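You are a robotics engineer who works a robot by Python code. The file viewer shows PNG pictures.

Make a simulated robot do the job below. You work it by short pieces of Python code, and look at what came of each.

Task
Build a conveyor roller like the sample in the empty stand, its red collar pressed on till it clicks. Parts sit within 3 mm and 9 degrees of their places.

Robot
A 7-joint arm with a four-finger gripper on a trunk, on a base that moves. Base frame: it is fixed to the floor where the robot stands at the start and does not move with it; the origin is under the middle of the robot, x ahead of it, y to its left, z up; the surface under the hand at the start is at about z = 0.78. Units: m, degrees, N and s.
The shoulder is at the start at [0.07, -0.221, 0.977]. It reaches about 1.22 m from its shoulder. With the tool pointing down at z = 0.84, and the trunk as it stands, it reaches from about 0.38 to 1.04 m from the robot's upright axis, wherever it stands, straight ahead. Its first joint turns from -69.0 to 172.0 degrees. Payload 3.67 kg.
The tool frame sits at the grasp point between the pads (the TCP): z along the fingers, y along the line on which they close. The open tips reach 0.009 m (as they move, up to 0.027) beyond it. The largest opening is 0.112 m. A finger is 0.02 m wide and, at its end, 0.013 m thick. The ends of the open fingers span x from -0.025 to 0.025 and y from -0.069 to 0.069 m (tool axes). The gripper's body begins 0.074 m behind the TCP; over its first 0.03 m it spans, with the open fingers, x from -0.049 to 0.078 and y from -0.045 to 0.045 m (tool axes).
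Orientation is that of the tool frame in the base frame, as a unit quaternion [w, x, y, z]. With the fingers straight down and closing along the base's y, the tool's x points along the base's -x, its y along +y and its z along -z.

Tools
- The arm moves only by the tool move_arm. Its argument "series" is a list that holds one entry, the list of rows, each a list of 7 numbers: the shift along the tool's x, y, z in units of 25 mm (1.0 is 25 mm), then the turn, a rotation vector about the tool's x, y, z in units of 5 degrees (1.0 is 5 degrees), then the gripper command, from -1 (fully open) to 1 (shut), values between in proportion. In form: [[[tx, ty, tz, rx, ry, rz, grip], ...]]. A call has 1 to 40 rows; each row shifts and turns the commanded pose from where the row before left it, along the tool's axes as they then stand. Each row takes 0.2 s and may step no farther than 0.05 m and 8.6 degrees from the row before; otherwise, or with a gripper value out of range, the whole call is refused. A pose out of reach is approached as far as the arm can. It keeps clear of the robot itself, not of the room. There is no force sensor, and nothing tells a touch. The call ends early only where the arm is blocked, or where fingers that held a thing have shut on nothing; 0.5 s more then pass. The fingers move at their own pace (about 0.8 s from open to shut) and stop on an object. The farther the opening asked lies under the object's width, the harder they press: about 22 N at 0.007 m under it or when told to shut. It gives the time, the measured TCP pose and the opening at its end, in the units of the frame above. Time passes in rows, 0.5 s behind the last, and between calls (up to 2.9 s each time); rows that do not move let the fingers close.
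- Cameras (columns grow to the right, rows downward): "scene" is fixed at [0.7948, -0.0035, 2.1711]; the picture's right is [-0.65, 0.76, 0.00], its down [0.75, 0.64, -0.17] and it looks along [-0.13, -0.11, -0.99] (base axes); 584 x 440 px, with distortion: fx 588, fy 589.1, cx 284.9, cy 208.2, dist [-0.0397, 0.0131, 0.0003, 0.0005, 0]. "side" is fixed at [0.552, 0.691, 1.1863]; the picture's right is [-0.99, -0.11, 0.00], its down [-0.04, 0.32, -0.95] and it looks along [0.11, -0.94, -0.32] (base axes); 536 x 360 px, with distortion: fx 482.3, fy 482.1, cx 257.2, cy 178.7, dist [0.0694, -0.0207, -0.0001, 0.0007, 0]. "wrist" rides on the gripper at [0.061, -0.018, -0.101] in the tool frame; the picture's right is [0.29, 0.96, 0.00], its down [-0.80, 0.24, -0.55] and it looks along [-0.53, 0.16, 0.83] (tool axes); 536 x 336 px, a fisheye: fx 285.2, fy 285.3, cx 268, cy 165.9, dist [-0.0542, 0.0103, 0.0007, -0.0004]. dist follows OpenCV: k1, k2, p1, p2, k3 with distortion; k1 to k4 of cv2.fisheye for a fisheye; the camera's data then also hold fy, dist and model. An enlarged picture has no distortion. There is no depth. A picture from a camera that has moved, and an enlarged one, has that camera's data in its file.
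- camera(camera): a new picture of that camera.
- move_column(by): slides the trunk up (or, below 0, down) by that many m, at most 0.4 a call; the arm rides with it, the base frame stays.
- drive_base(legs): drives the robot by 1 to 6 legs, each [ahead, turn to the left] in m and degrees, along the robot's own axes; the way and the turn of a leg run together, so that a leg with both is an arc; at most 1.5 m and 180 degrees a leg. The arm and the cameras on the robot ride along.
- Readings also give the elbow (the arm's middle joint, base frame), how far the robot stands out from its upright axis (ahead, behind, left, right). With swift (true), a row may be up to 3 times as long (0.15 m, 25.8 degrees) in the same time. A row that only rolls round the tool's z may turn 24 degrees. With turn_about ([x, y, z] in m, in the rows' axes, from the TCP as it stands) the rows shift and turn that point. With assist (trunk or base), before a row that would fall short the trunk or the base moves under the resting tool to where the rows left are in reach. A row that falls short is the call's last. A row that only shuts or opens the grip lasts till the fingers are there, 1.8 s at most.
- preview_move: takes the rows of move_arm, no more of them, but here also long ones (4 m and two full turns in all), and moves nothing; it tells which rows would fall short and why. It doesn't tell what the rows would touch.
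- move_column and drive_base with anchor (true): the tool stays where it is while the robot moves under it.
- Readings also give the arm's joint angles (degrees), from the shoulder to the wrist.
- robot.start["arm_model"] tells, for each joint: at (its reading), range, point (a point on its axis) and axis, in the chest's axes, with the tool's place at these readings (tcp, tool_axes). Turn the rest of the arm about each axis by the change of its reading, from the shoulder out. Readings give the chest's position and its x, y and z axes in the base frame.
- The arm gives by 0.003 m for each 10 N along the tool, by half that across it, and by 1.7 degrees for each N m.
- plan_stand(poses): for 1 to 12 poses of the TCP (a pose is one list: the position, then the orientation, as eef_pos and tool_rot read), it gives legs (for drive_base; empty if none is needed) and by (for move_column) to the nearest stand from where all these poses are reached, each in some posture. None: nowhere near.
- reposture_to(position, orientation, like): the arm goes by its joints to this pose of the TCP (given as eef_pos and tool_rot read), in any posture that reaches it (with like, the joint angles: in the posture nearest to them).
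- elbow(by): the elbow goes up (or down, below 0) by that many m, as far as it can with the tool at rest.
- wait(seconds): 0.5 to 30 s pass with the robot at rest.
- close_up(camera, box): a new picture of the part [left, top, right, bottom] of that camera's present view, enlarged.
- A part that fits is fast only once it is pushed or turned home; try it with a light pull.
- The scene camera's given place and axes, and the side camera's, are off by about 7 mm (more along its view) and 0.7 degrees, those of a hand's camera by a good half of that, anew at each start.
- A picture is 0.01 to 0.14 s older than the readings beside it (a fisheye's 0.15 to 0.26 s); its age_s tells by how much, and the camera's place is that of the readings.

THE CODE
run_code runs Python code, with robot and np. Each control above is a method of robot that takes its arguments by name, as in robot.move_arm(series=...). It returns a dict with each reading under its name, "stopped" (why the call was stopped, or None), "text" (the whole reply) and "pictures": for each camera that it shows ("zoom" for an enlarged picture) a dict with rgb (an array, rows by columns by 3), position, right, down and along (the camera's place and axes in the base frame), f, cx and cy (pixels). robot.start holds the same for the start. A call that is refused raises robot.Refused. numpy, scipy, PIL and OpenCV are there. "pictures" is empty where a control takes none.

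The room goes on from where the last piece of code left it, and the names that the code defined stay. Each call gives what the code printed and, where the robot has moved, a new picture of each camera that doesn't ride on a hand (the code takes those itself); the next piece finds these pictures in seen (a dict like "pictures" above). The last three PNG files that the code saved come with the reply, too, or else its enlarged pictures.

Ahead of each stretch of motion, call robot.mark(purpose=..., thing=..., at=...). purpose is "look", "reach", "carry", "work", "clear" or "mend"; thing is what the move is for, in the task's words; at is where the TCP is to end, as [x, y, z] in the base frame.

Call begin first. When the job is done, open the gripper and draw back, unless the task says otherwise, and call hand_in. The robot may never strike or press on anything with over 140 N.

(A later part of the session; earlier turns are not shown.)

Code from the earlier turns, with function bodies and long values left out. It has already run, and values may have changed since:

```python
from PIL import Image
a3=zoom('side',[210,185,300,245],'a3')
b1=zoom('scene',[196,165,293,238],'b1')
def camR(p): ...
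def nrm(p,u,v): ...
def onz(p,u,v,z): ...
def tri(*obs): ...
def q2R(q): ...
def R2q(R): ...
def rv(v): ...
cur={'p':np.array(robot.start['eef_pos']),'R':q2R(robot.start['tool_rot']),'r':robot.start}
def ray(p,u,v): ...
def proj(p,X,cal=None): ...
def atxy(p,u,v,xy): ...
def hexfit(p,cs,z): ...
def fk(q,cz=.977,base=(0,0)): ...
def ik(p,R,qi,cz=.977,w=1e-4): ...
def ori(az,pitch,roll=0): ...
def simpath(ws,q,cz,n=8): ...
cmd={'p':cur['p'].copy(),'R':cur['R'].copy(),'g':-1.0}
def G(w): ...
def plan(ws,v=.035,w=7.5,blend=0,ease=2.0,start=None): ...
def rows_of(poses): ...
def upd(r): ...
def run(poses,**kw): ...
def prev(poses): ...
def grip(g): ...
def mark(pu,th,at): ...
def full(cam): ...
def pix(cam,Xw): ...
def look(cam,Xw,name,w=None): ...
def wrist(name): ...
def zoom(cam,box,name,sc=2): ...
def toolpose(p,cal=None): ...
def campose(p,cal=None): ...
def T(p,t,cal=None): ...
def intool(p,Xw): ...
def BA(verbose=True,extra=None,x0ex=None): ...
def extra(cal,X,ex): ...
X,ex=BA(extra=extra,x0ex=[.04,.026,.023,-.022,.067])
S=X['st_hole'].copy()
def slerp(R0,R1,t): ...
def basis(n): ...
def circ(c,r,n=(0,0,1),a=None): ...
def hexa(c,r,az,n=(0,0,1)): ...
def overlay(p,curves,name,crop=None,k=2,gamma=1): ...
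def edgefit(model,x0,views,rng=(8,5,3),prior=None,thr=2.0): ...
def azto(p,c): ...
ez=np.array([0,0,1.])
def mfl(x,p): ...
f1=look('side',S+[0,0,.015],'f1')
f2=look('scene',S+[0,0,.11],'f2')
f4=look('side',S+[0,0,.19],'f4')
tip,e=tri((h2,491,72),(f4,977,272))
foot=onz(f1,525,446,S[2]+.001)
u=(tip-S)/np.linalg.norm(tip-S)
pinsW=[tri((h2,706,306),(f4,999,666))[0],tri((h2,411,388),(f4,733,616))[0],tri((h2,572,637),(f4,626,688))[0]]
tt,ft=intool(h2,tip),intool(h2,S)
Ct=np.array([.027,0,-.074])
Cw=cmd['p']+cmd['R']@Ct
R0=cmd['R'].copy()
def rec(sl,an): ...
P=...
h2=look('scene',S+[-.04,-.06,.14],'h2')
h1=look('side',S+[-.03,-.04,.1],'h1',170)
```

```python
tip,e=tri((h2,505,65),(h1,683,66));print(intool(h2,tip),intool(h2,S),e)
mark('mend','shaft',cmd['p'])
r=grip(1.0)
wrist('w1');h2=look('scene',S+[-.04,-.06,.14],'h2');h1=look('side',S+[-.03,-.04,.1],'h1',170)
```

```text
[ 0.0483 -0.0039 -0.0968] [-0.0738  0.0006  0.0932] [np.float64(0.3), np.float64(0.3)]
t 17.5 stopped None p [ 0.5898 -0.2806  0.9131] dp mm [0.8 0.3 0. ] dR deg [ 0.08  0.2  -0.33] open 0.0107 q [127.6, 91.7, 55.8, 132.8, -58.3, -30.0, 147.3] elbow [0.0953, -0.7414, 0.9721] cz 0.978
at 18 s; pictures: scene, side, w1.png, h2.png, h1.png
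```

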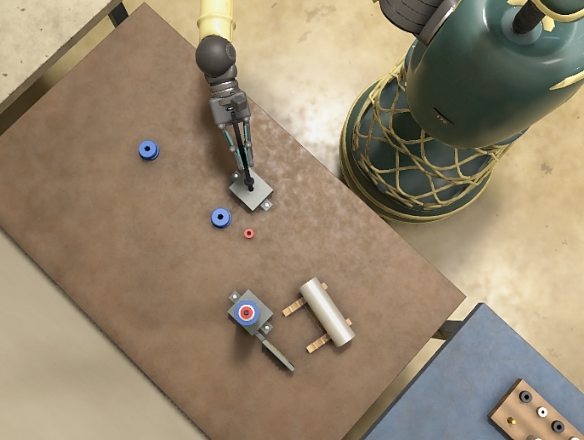

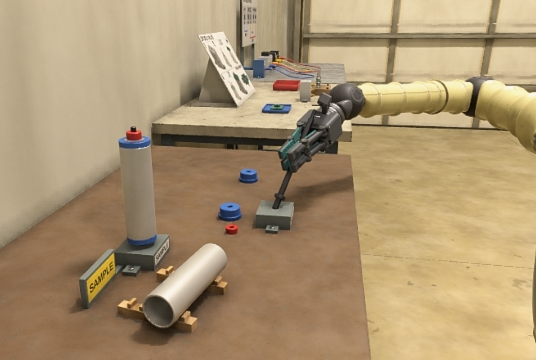

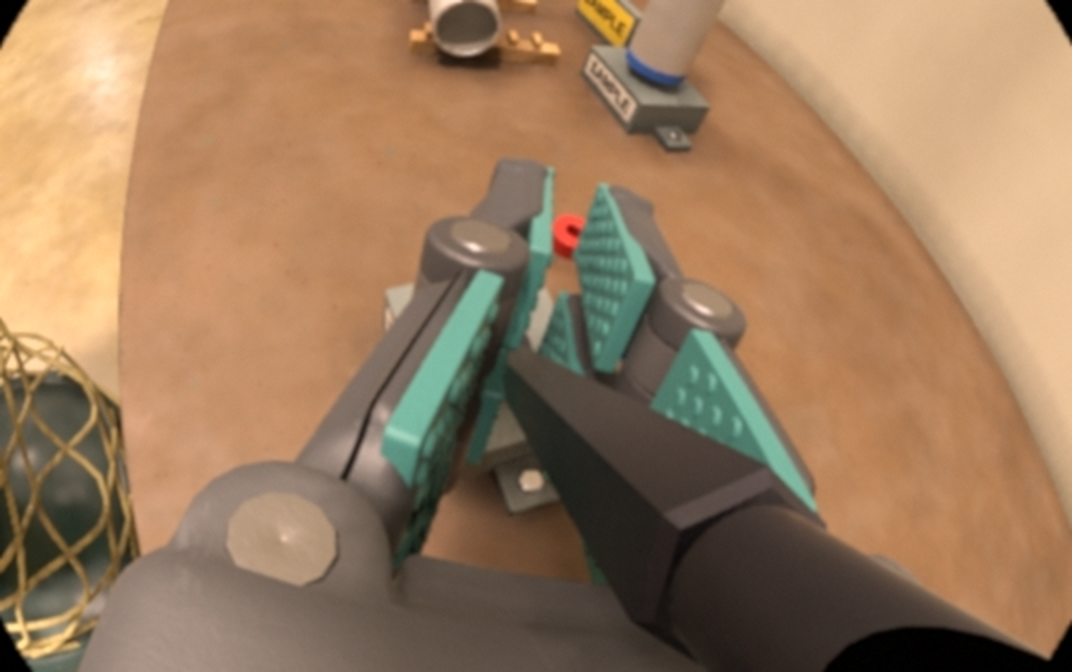

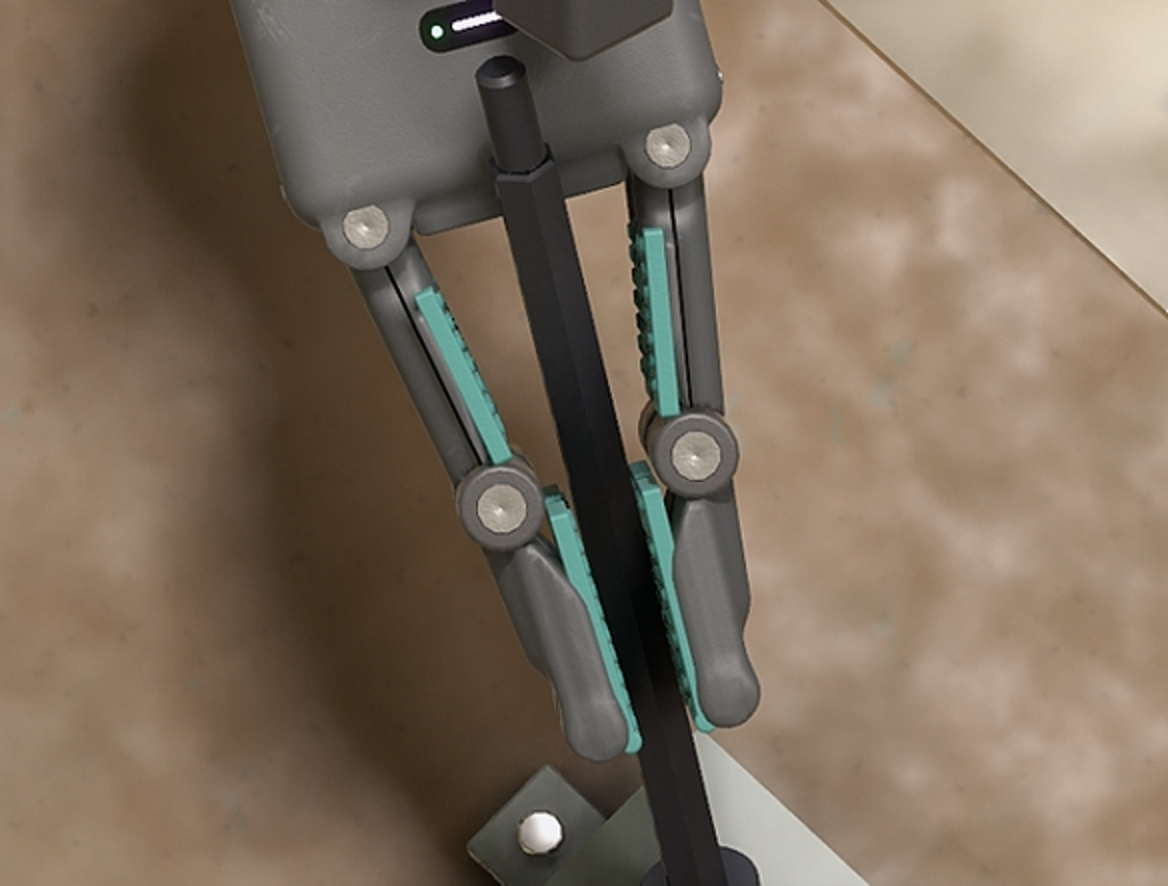

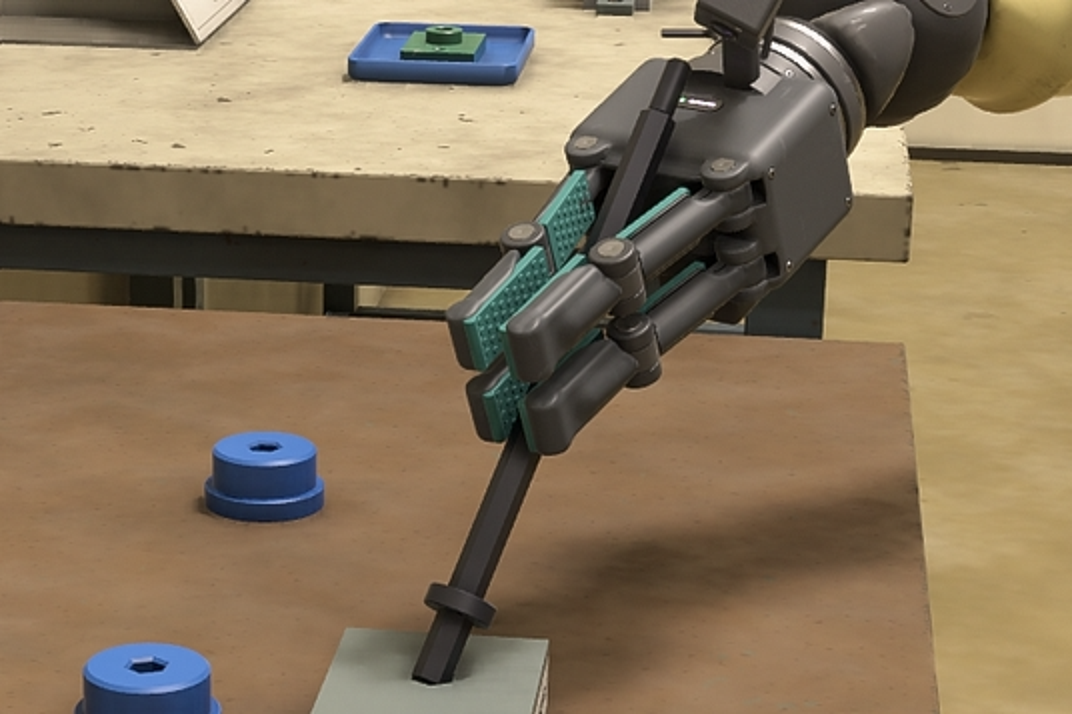

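```python
tip,e=tri((h2,500,71),(h1,680,64));u=(tip-S)/np.linalg.norm(tip-S);print(e,np.linalg.norm(tip-S))
foot=tip-u*.2295
ut=cmd['R'].T@u;ftt=cmd['R'].T@(foot-cmd['p']);beta=np.degrees(np.arctan2(-ut[2],ut[0]));print(ut,ftt,beta)
R0=cmd['R'].copy();PP={}
for az in(27.5,87.5):
    R1=ori(az,beta);f0=foot+u*.006+ez*.004;f1_=S+ez*.006
    ws=[(f0-R0@ftt,R0,1.0,.005)]
    for t in np.linspace(0,1,7)[1:]:
        R=slerp(R0,R1,t);ws.append((f0+(f1_-f0)*t+ez*.006*np.sin(np.pi*t)-R@ftt,R))
    PP[az]=plan(ws,v=.015,w=4.5,ease=1.5);prev(PP[az])
    simpath([('e',*PP[az][-1][:2])],np.array(cur['r']['joint angles']),.978)
```

```text
[np.float64(0.06), np.float64(0.06)] 0.2259565505433736
[ 0.5421 -0.0177 -0.8401] [-0.0755  0.0008  0.0953] 57.164242080948185
14 would fall short: row 6, 7, 8, 9, 10, 11, 12, 13 (row 6: joint 7 at its end (1 is at the shoulder); short by 0.007 m and 4.0 degrees; another posture of the arm reaches the last pose; with assist the robot looks for a place from which the rows are in reach)
e [170.  22.   4. 131. -27. -11. 172.] err 0.047 elbow [ 0.19 -0.42  1.45] wrist [ 0.52 -0.28  1.12]
14 every row is in reach
e [130.  65.  59. 118. -50. -63. 136.] err 0.0 elbow [ 0.27 -0.68  1.13] wrist [ 0.61 -0.34  1.12]
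at 18 s; pictures: scene, side
```

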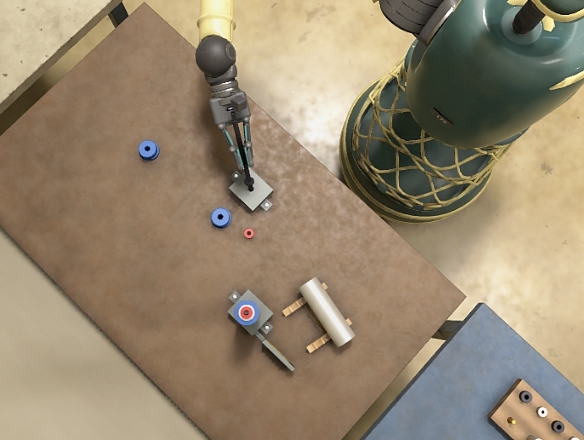

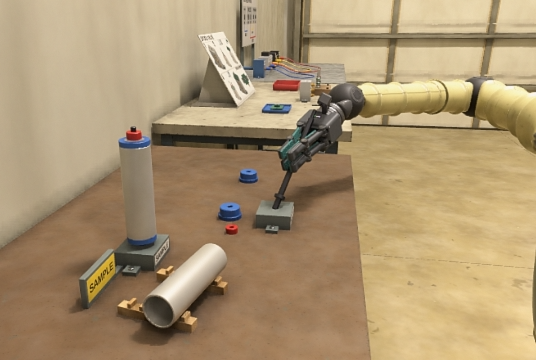

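```python
mark('mend','shaft',PP[87.5][-1][0])
r=run(PP[87.5])
f1=look('side',S+[0,0,.015],'f1');f2=look('scene',S+[0,0,.11],'f2');f4=look('side',S+[0,0,.19],'f4')
```

```text
t 20.6 stopped None p [ 0.6197 -0.2219  0.9354] dp mm [-0.3 -0.6 -1.4] dR deg [0.12 0.14 0.01] open 0.0107 q [131.4, 64.7, 58.2, 118.4, -49.9, -63.1, 135.4] elbow [0.2705, -0.6781, 1.132] cz 0.978
at 21 s; pictures: scene, side, f1.png, f2.png, f4.png
```

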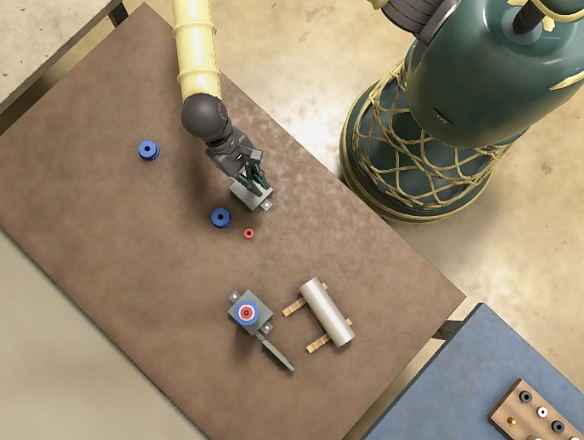

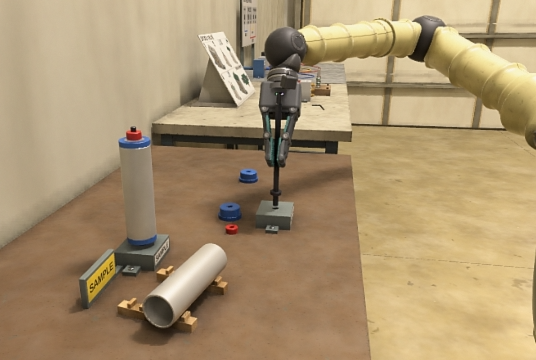

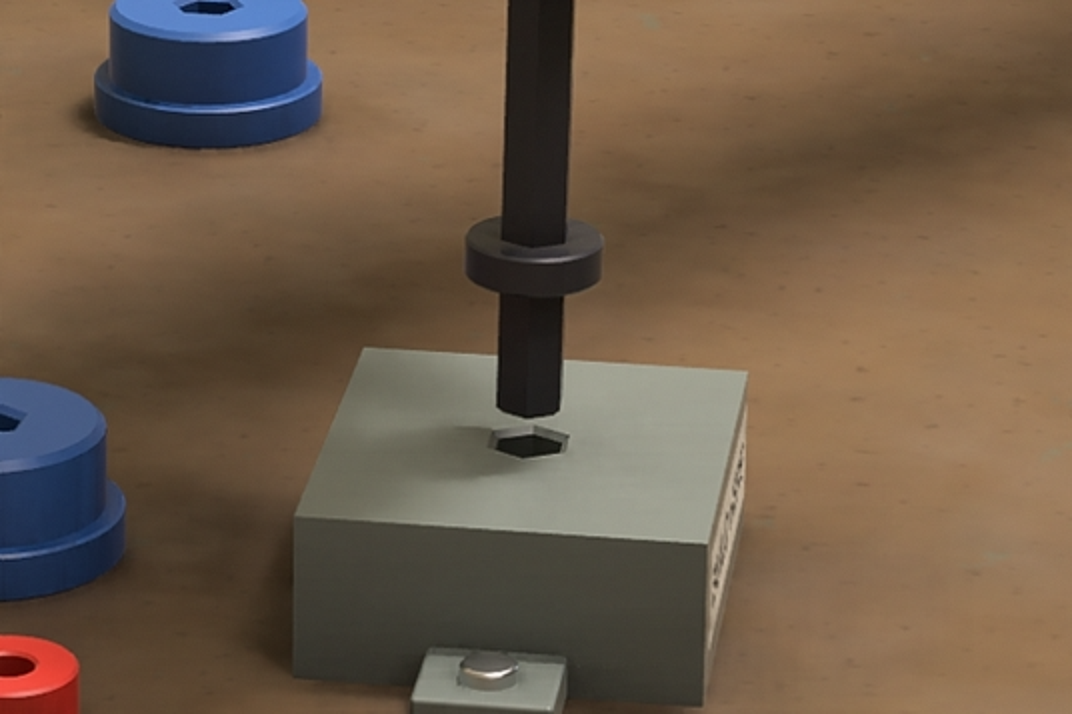

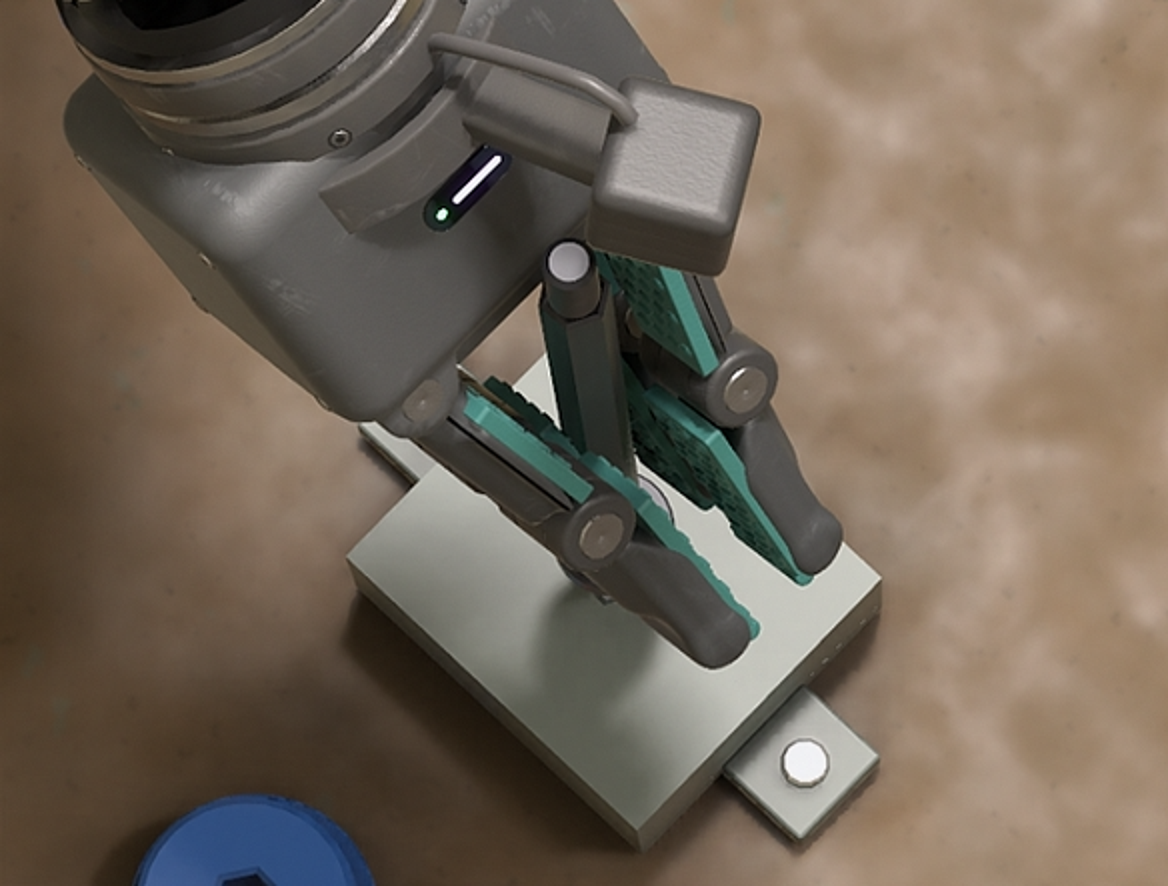

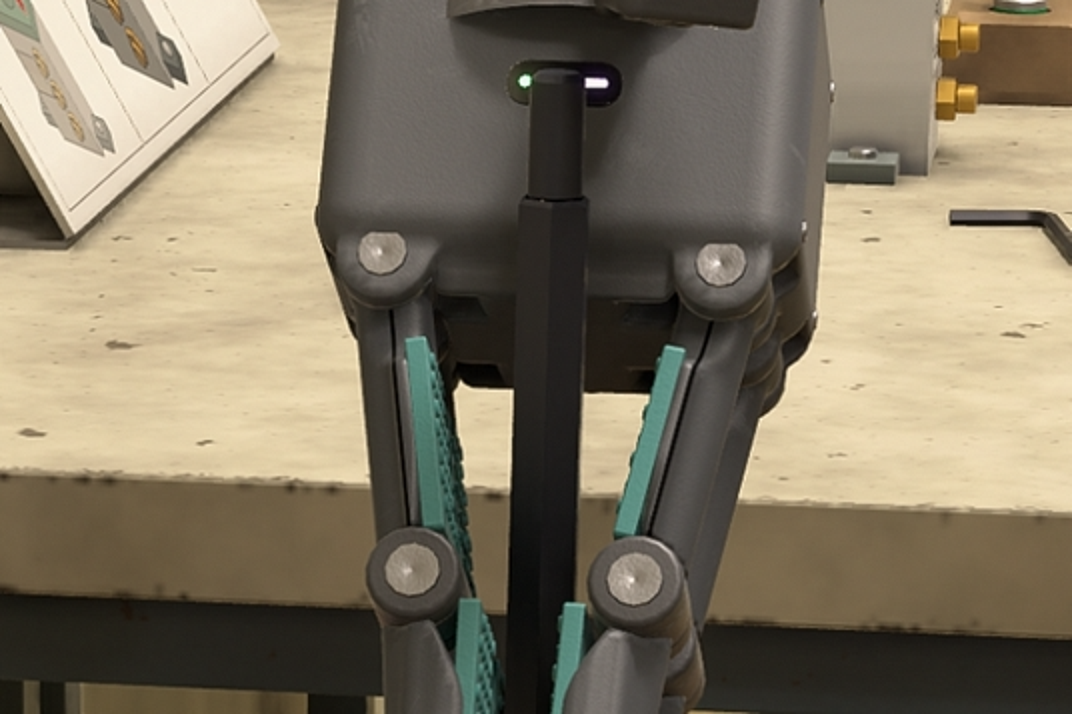

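```python
tip,e=tri((f2,569,261),(f4,557,72));print('tip',(tip-S)*1000,e)
def mfl(x,p):
    a=azto(p,x)
    return [circ(x,.012,ez,a+np.arange(-90,-34,4)),circ(x,.012,ez,a+np.arange(35,91,4)),circ(x+ez*.0055,.012,ez,a+np.arange(90,141,4)),circ(x+ez*.0055,.012,ez,a-np.arange(90,141,4))]
zf=tip[2]-.2046
fl=edgefit(mfl,onz(f1,534,272,zf),[f1],prior=lambda x:[(x[2]-zf)/1e-5]);print('flange',(fl-S)*1000)
u=(tip-fl)/np.linalg.norm(tip-fl);print('lean',np.degrees(u[:2]),'foot',(fl-u*.025-S)*1000)
cs=[circ(fl,.012),hexa(fl-u*.024,.00635,87.5),hexa(S,.008,87.5),hexa(fl+u*.1845,.00635,87.5),circ(fl+u*.0055,.012)]
overlay(f1,cs,'o1',(420,200,650,480),3,.6);overlay(f2,cs,'o2',(520,420,720,630),4,.6);overlay(f2,[],'o3',(520,420,720,630),4,.6);
```

```text
tip [ -2.6631   0.2715 236.8202] [np.float64(0.28), np.float64(0.28)]
fit n 55 med 0.74
flange [-0.3225  1.1861 32.2204]
lean [-0.6554 -0.2561] foot [-0.0365  1.2978  7.2222]
at 21 s; pictures: o1.png, o2.png, o3.png
```

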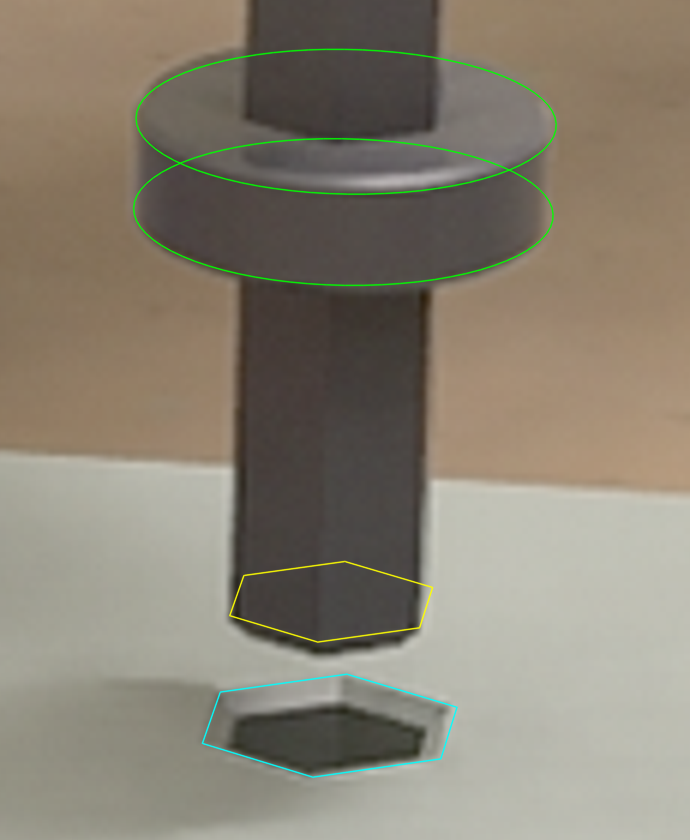

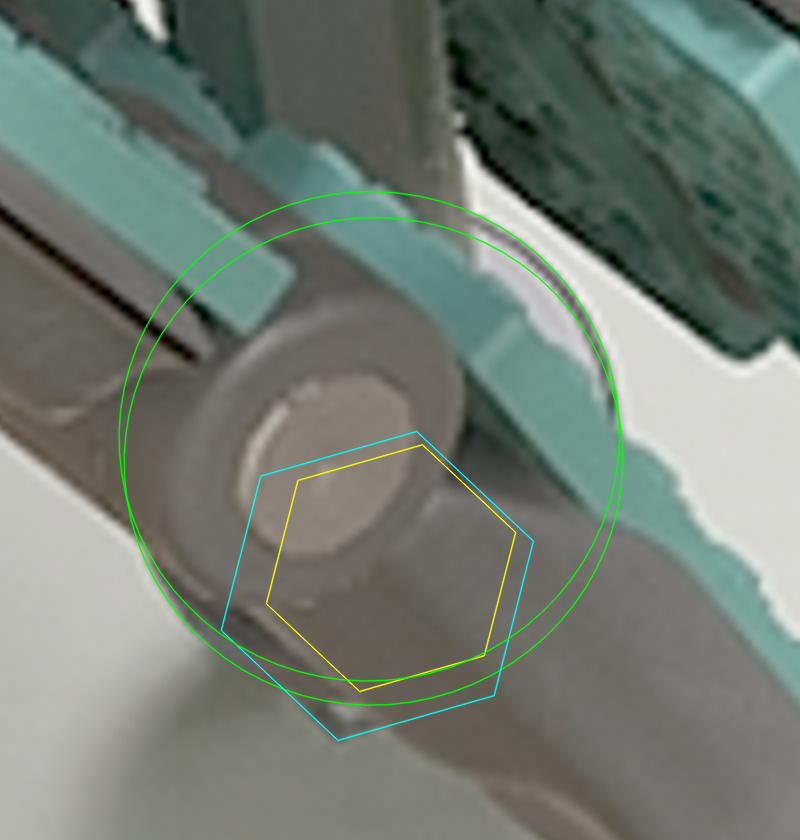

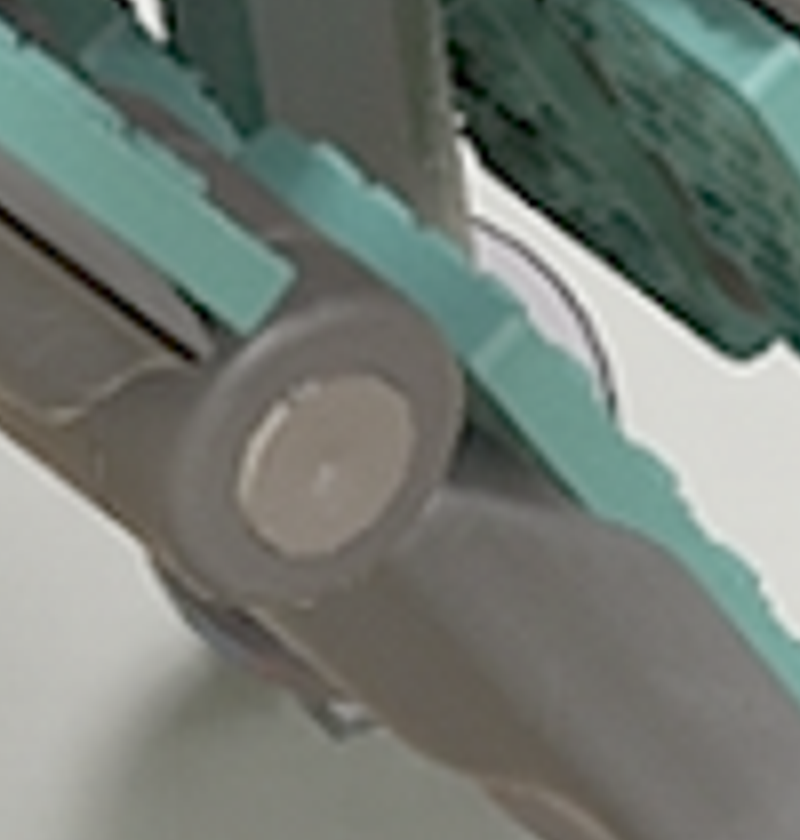

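```python
def about(pt,rdeg,shift):
    M=rv(np.radians(rdeg));return pt+M@(cmd['p']-pt)+np.array(shift),M@cmd['R']
p1,R1=about(fl-u*.025,[-.2,.6,0],[0,-.0011,-.0065])
mark('mend','shaft',p1)
r=run(plan([(p1,R1,None,.003)],ease=1))
def meas_shaft(tip0):
    global f1,f2,f4,fl,tip,u
    f1=look('side',S+[0,0,.015],None);f2=look('scene',S+[0,0,.11],None);f4=look('side',S+[0,0,.19],None)
    a=proj(f2,tip0).astype(int);b=proj(f4,tip0).astype(int)
    print(a-60,b-60)
    im=np.hstack([overlay(f2,[],None,(a[0]-60,a[1]-60,a[0]+60,a[1]+60),4,.6),overlay(f4,[],None,(b[0]-60,b[1]-60,b[0]+60,b[1]+60),4,.6)]);Image.fromarray(im).save('o3.png')
    overlay(f1,[hexa(S,.008,87.5)],'o1',(420,200,650,480),3,.6);overlay(f2,[circ(S+ez*(tip0[2]-S[2]-.2046),.012)],'o2',(520,420,720,630),4,.6)
meas_shaft(S+ez*.2303)
```

```text
t 21.9 stopped None p [ 0.621  -0.2215  0.9295] dp mm [-0.3  0.5 -0.7] dR deg [ 0.09 -0.18 -0.08] open 0.0107 q [131.1, 64.5, 57.8, 118.3, -50.1, -62.9, 135.3] elbow [0.2736, -0.6776, 1.1262] cz 0.978
[497 222] [481  51]
at 22 s; pictures: scene, side, o3.png, o1.png, o2.png
```

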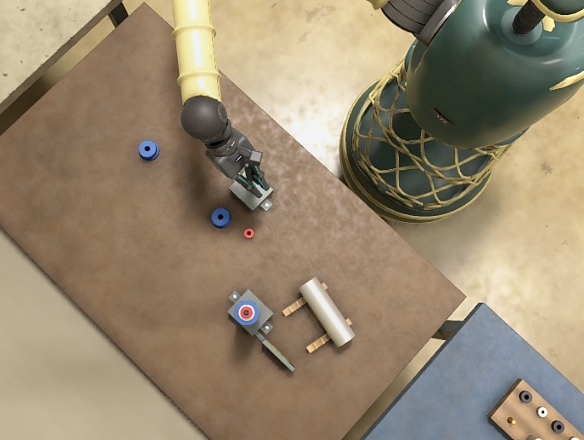

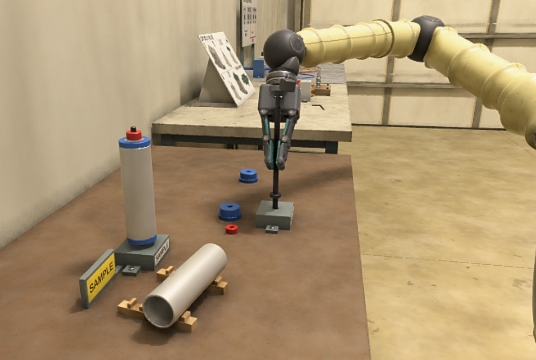

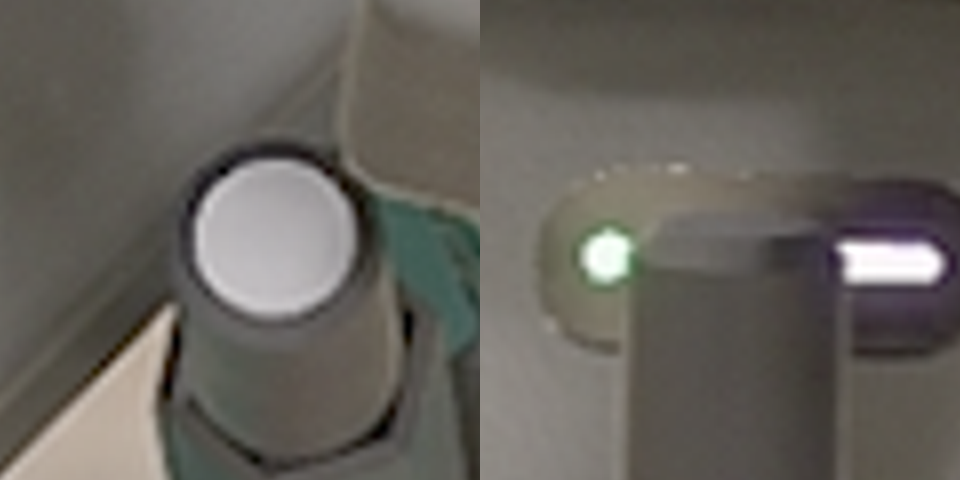

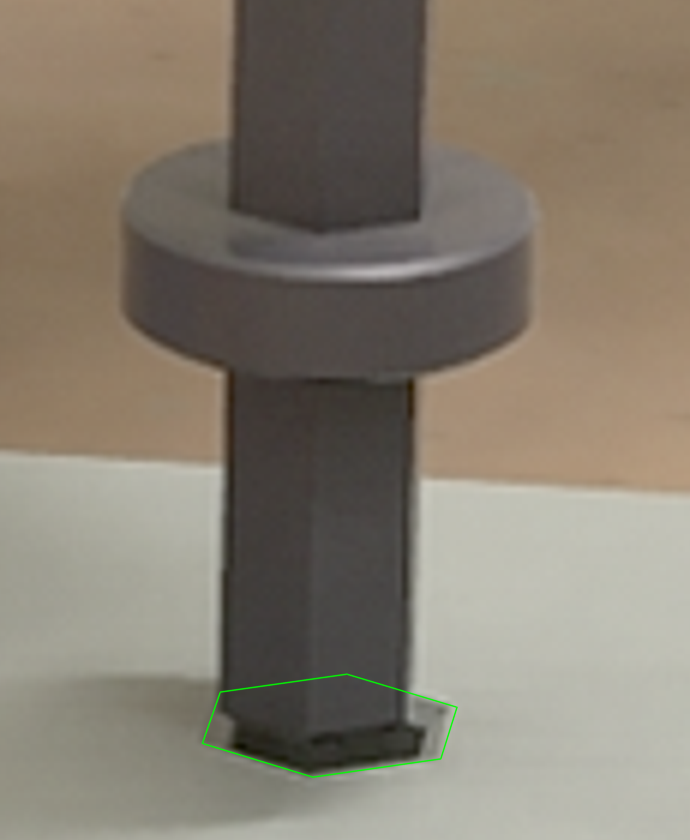

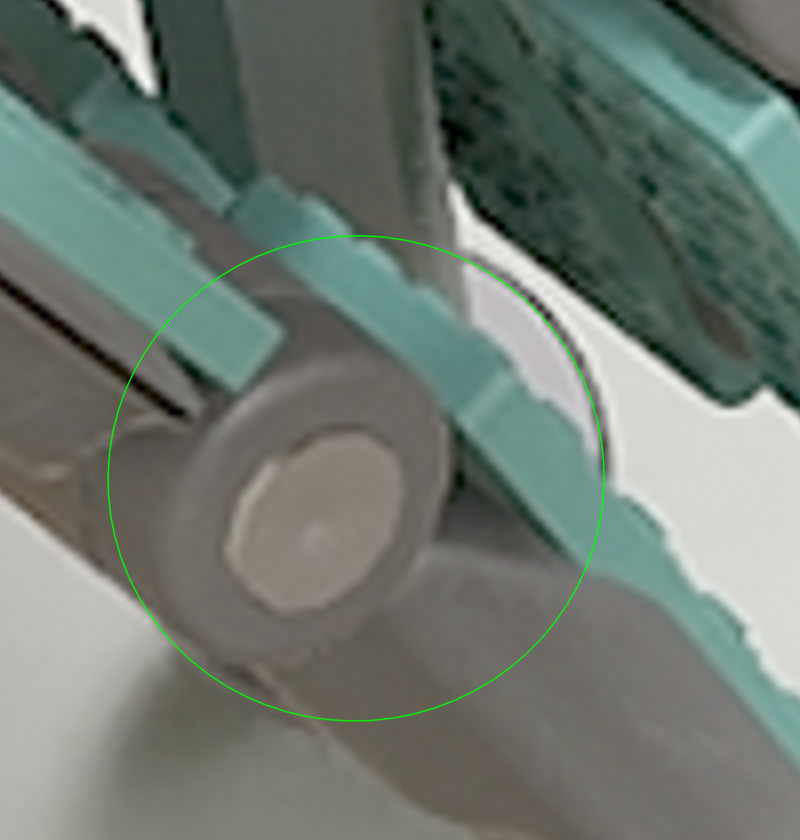

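```python
def shaft_pose(a,b):
    global tip,fl,u
    tip,e=tri((f2,*a),(f4,*b));print('tip',(tip-S)*1000,e)
    zf=tip[2]-.2046
    fl=edgefit(mfl,[S[0],S[1],zf],[f1],prior=lambda x:[(x[2]-zf)/1e-5]);print('flange',(fl-S)*1000)
    u=(tip-fl)/np.linalg.norm(tip-fl);print('lean',np.degrees(u[:2]),'foot',(fl-u*.025-S)*1000)
shaft_pose((497+276/4-.4,222+236/4-.4),(481+258/4-.4,51+224/4-.4))
# the socket's centre, from the first pictures
def mh(x,p):
    H=hexa(x[:3],x[3],x[4]*1000);return [np.linspace(H[i],H[i+1],12)[2:-2] for i in range(6)]
xx=edgefit(mh,[*S,.0079,.0875],[b1,a3],rng=(3,3));print((xx[:3]-S)*1000,xx[3:])
print((np.mean([X['st_c%d'%i] for i in(1,2,3,4)],0)-S)*1000)
cs=[circ(fl,.012),hexa(fl-u*.024,.00635,87.5),hexa(S,.008,87.5),circ(fl+u*.0055,.012)]
overlay(f1,cs,'o1',(420,200,650,480),3,.6);overlay(f2,cs,'o2',(520,420,720,630),4,.6);overlay(b1,[hexa(S,.008,87.5),hexa(S-ez*.0015,.00635,87.5)],'o3',(600,230,720,350),7,.6);
```

```text
tip [ -0.7894   0.9317 231.3278] [np.float64(0.17), np.float64(0.17)]
fit n 52 med 0.73
flange [ 0.3755  1.3774 26.728 ]
lean [-0.3262 -0.1248] foot [0.5179 1.4318 1.7284]
fit n 86 med 0.24
[ 0.172  -0.0193  0.0008] [0.0079 0.0877]
[ 0.1934  0.1793 -0.016 ]
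at 22 s; pictures: o1.png, o2.png, o3.png
```

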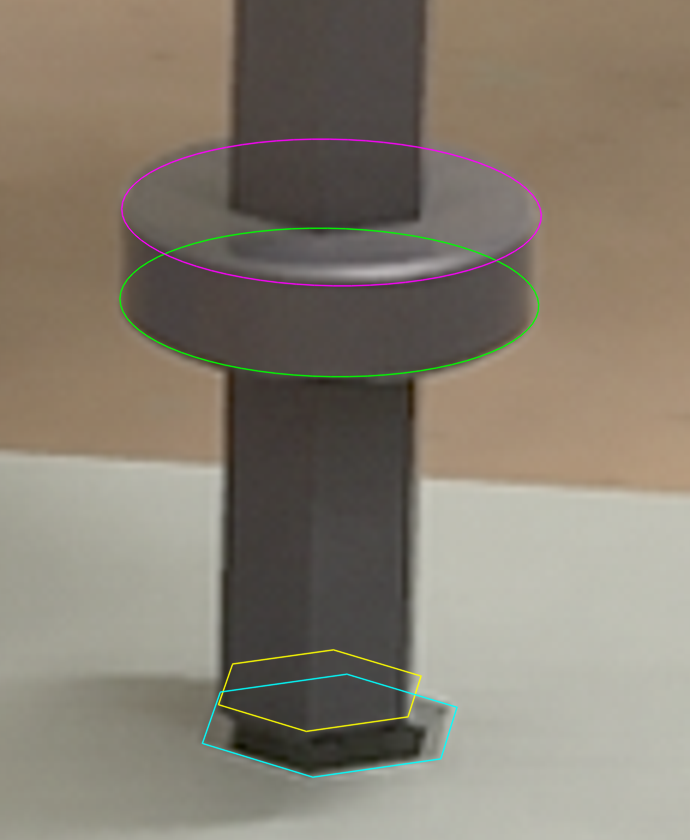

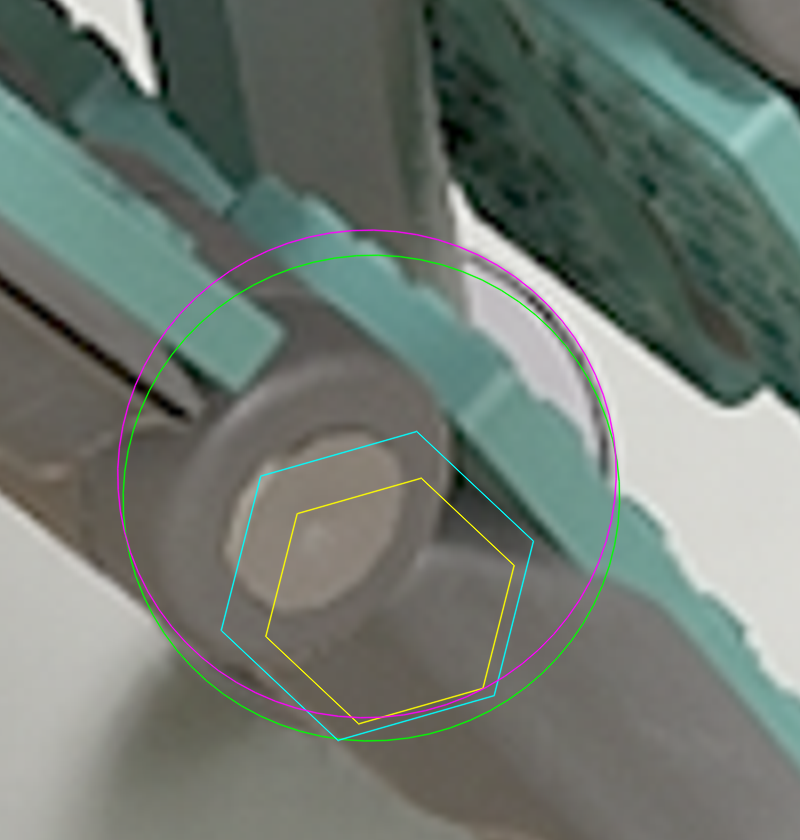

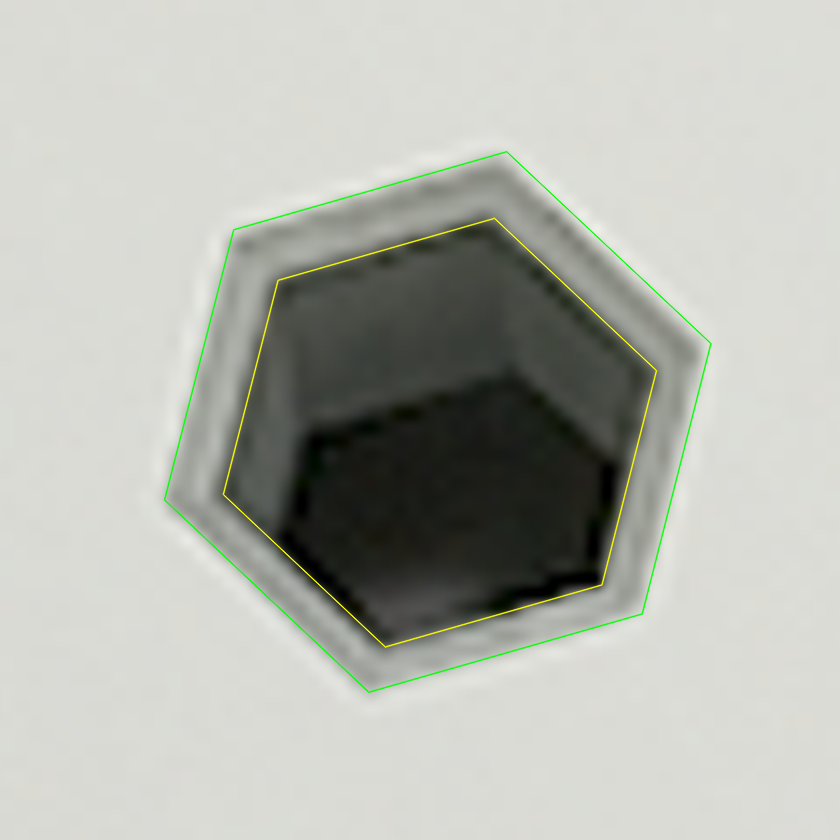

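```python
S=S+[.00018,.00005,0]
p1,R1=about(fl-u*.025,[-.1,.25,0],[-.0004,-.0013,-.003])
mark('mend','shaft',p1)
r=run(plan([(p1+ez*.0022,R1,None,.002),(p1,R1,None,.002)],ease=1))
meas_shaft(S+ez*.2283)
```

```text
t 22.7 stopped None p [ 0.6211 -0.223   0.9278] dp mm [-0.3  0.1  0.6] dR deg [ 0.02 -0.09 -0.07] open 0.0107 q [131.0, 64.3, 57.5, 118.2, -50.0, -63.0, 135.2] elbow [0.275, -0.6767, 1.1328] cz 0.978
[497 226] [480  64]
at 23 s; pictures: scene, side, o3.png, o1.png, o2.png
```

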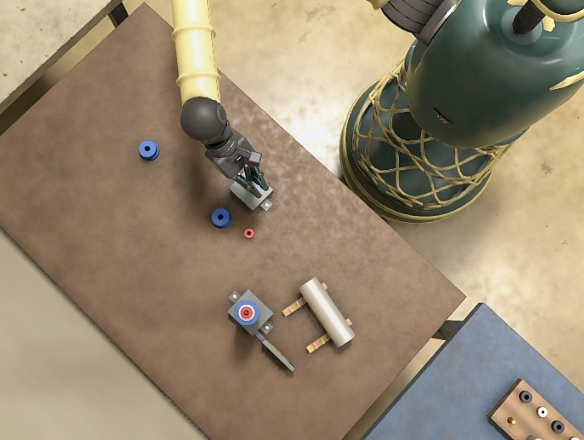

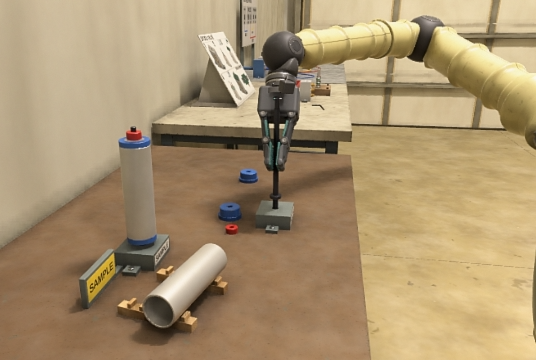

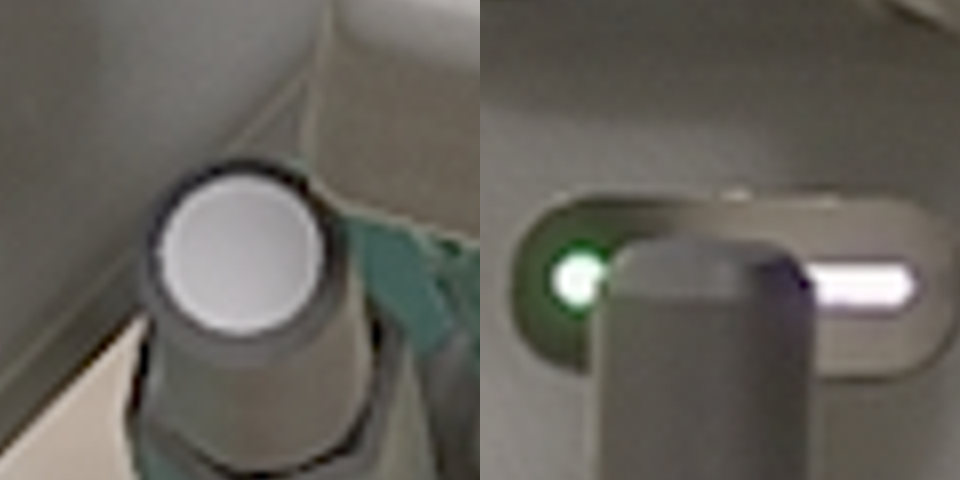

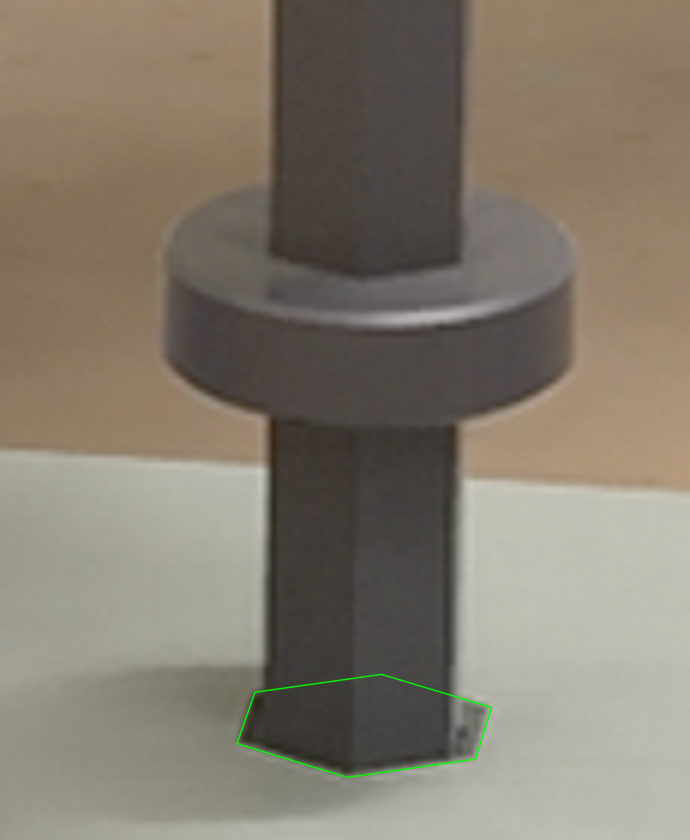

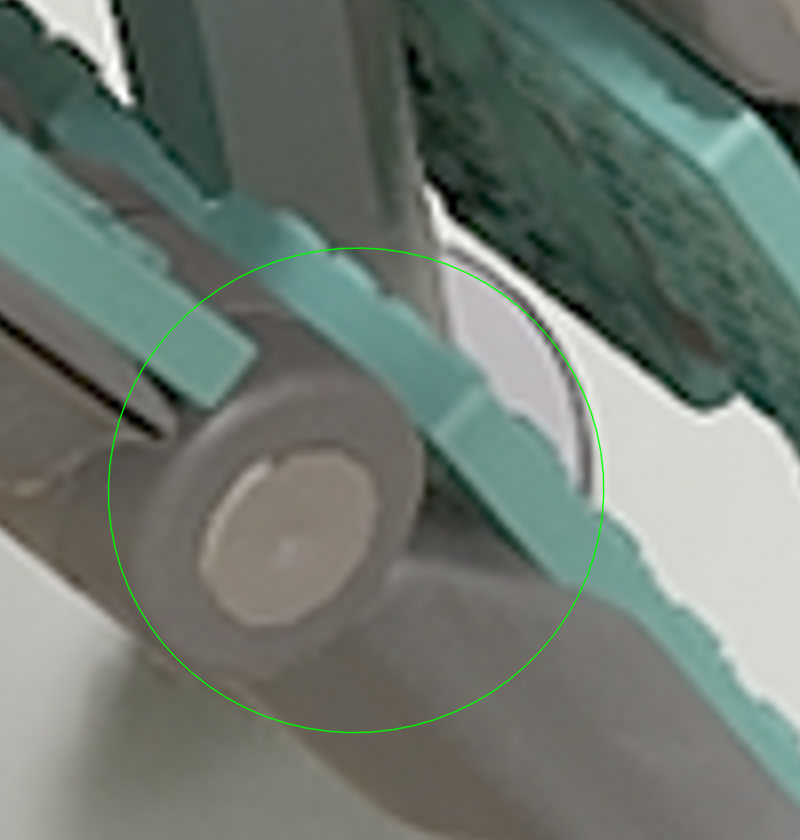

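```python
shaft_pose((497+242/4-.4,226+255/4-.4),(480+230/4-.4,64+250/4-.4))
ft=(fl-u*.025-S)
p1=cmd['p']+[0,0,-.004]
mark('mend','shaft',p1)
r=run(plan([(p1,None,None,.002)],ease=1))
meas_shaft(S+ez*.2243)
```

```text
tip [  0.4352   0.1343 228.0293] [np.float64(0.05), np.float64(0.05)]
fit n 55 med 0.76
flange [ 0.219  -0.0027 23.4293]
lean [0.0605 0.0384] foot [ 0.1926 -0.0195 -1.5707]
t 23.6 stopped None p [ 0.6213 -0.2225  0.9248] dp mm [-0.1  0.6  1.6] dR deg [ 0.02 -0.09 -0.07] open 0.0107 q [130.8, 64.4, 57.3, 118.3, -50.2, -62.7, 135.1] elbow [0.2744, -0.6775, 1.1286] cz 0.978
[499 232] [479  89]
at 24 s; pictures: scene, side, o3.png, o1.png, o2.png
```

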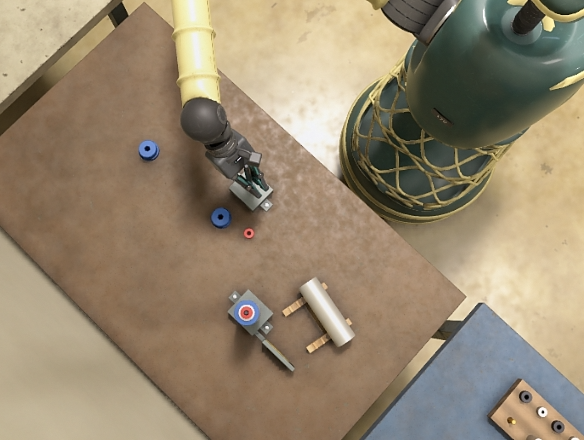

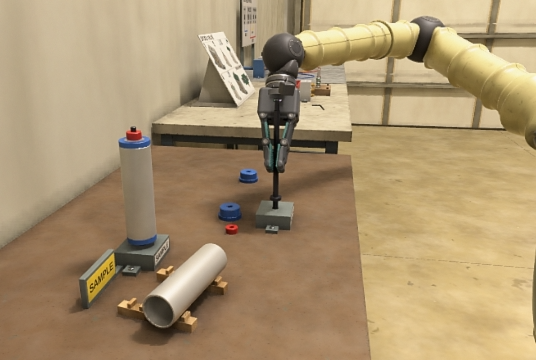

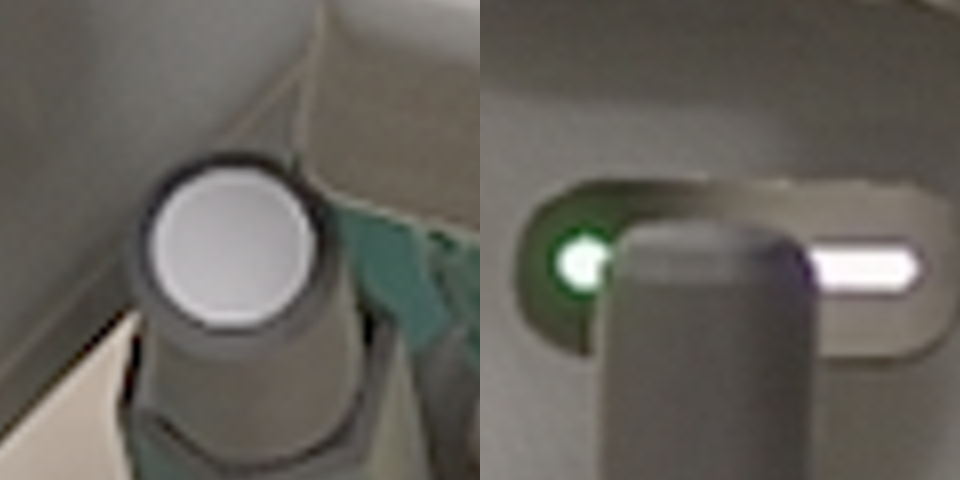

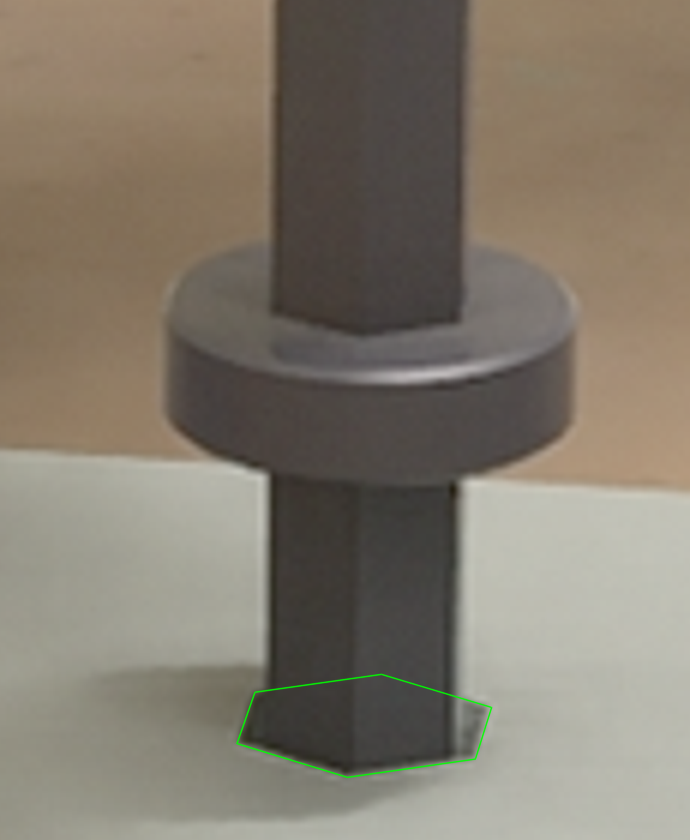

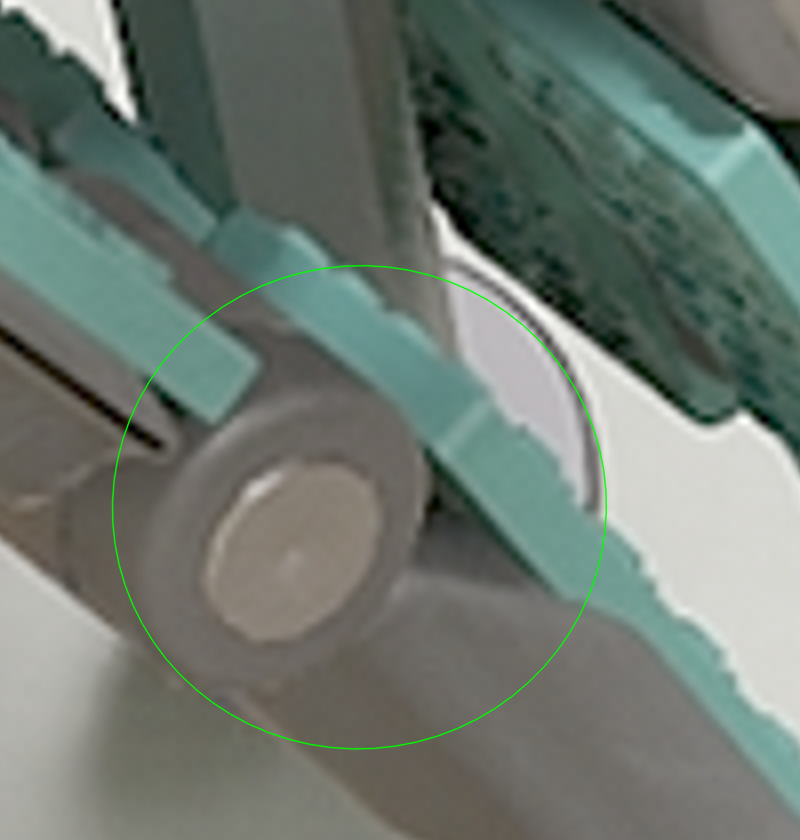

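```python
shaft_pose((499+232/4-.4,232+248/4-.4),(479+234/4-.4,89+231/4-.4))
p1=cmd['p']+[0,0,-.0186]
mark('carry','shaft',p1)
r=run(plan([(p1,None,None,.004)],ease=1))
meas_shaft(S+ez*.206);overlay(f1,[],'o1');
```

```text
tip [  0.4587  -0.1204 224.7193] [np.float64(0.01), np.float64(0.01)]
fit n 55 med 1.08
flange [ 0.0455  0.5508 20.1193]
lean [ 0.1157 -0.188 ] foot [-0.0049  0.6328 -4.8806]
t 24.9 stopped None p [ 0.6212 -0.2219  0.9054] dp mm [-0.2  1.2  0.8] dR deg [ 0.02  0.07 -0.02] open 0.0107 q [128.8, 64.8, 57.5, 118.8, -51.7, -61.6, 135.0] elbow [0.2763, -0.678, 1.118] cz 0.9791
[504 258] [477 202]
at 25 s; pictures: scene, side, o3.png, o2.png, o1.png
```

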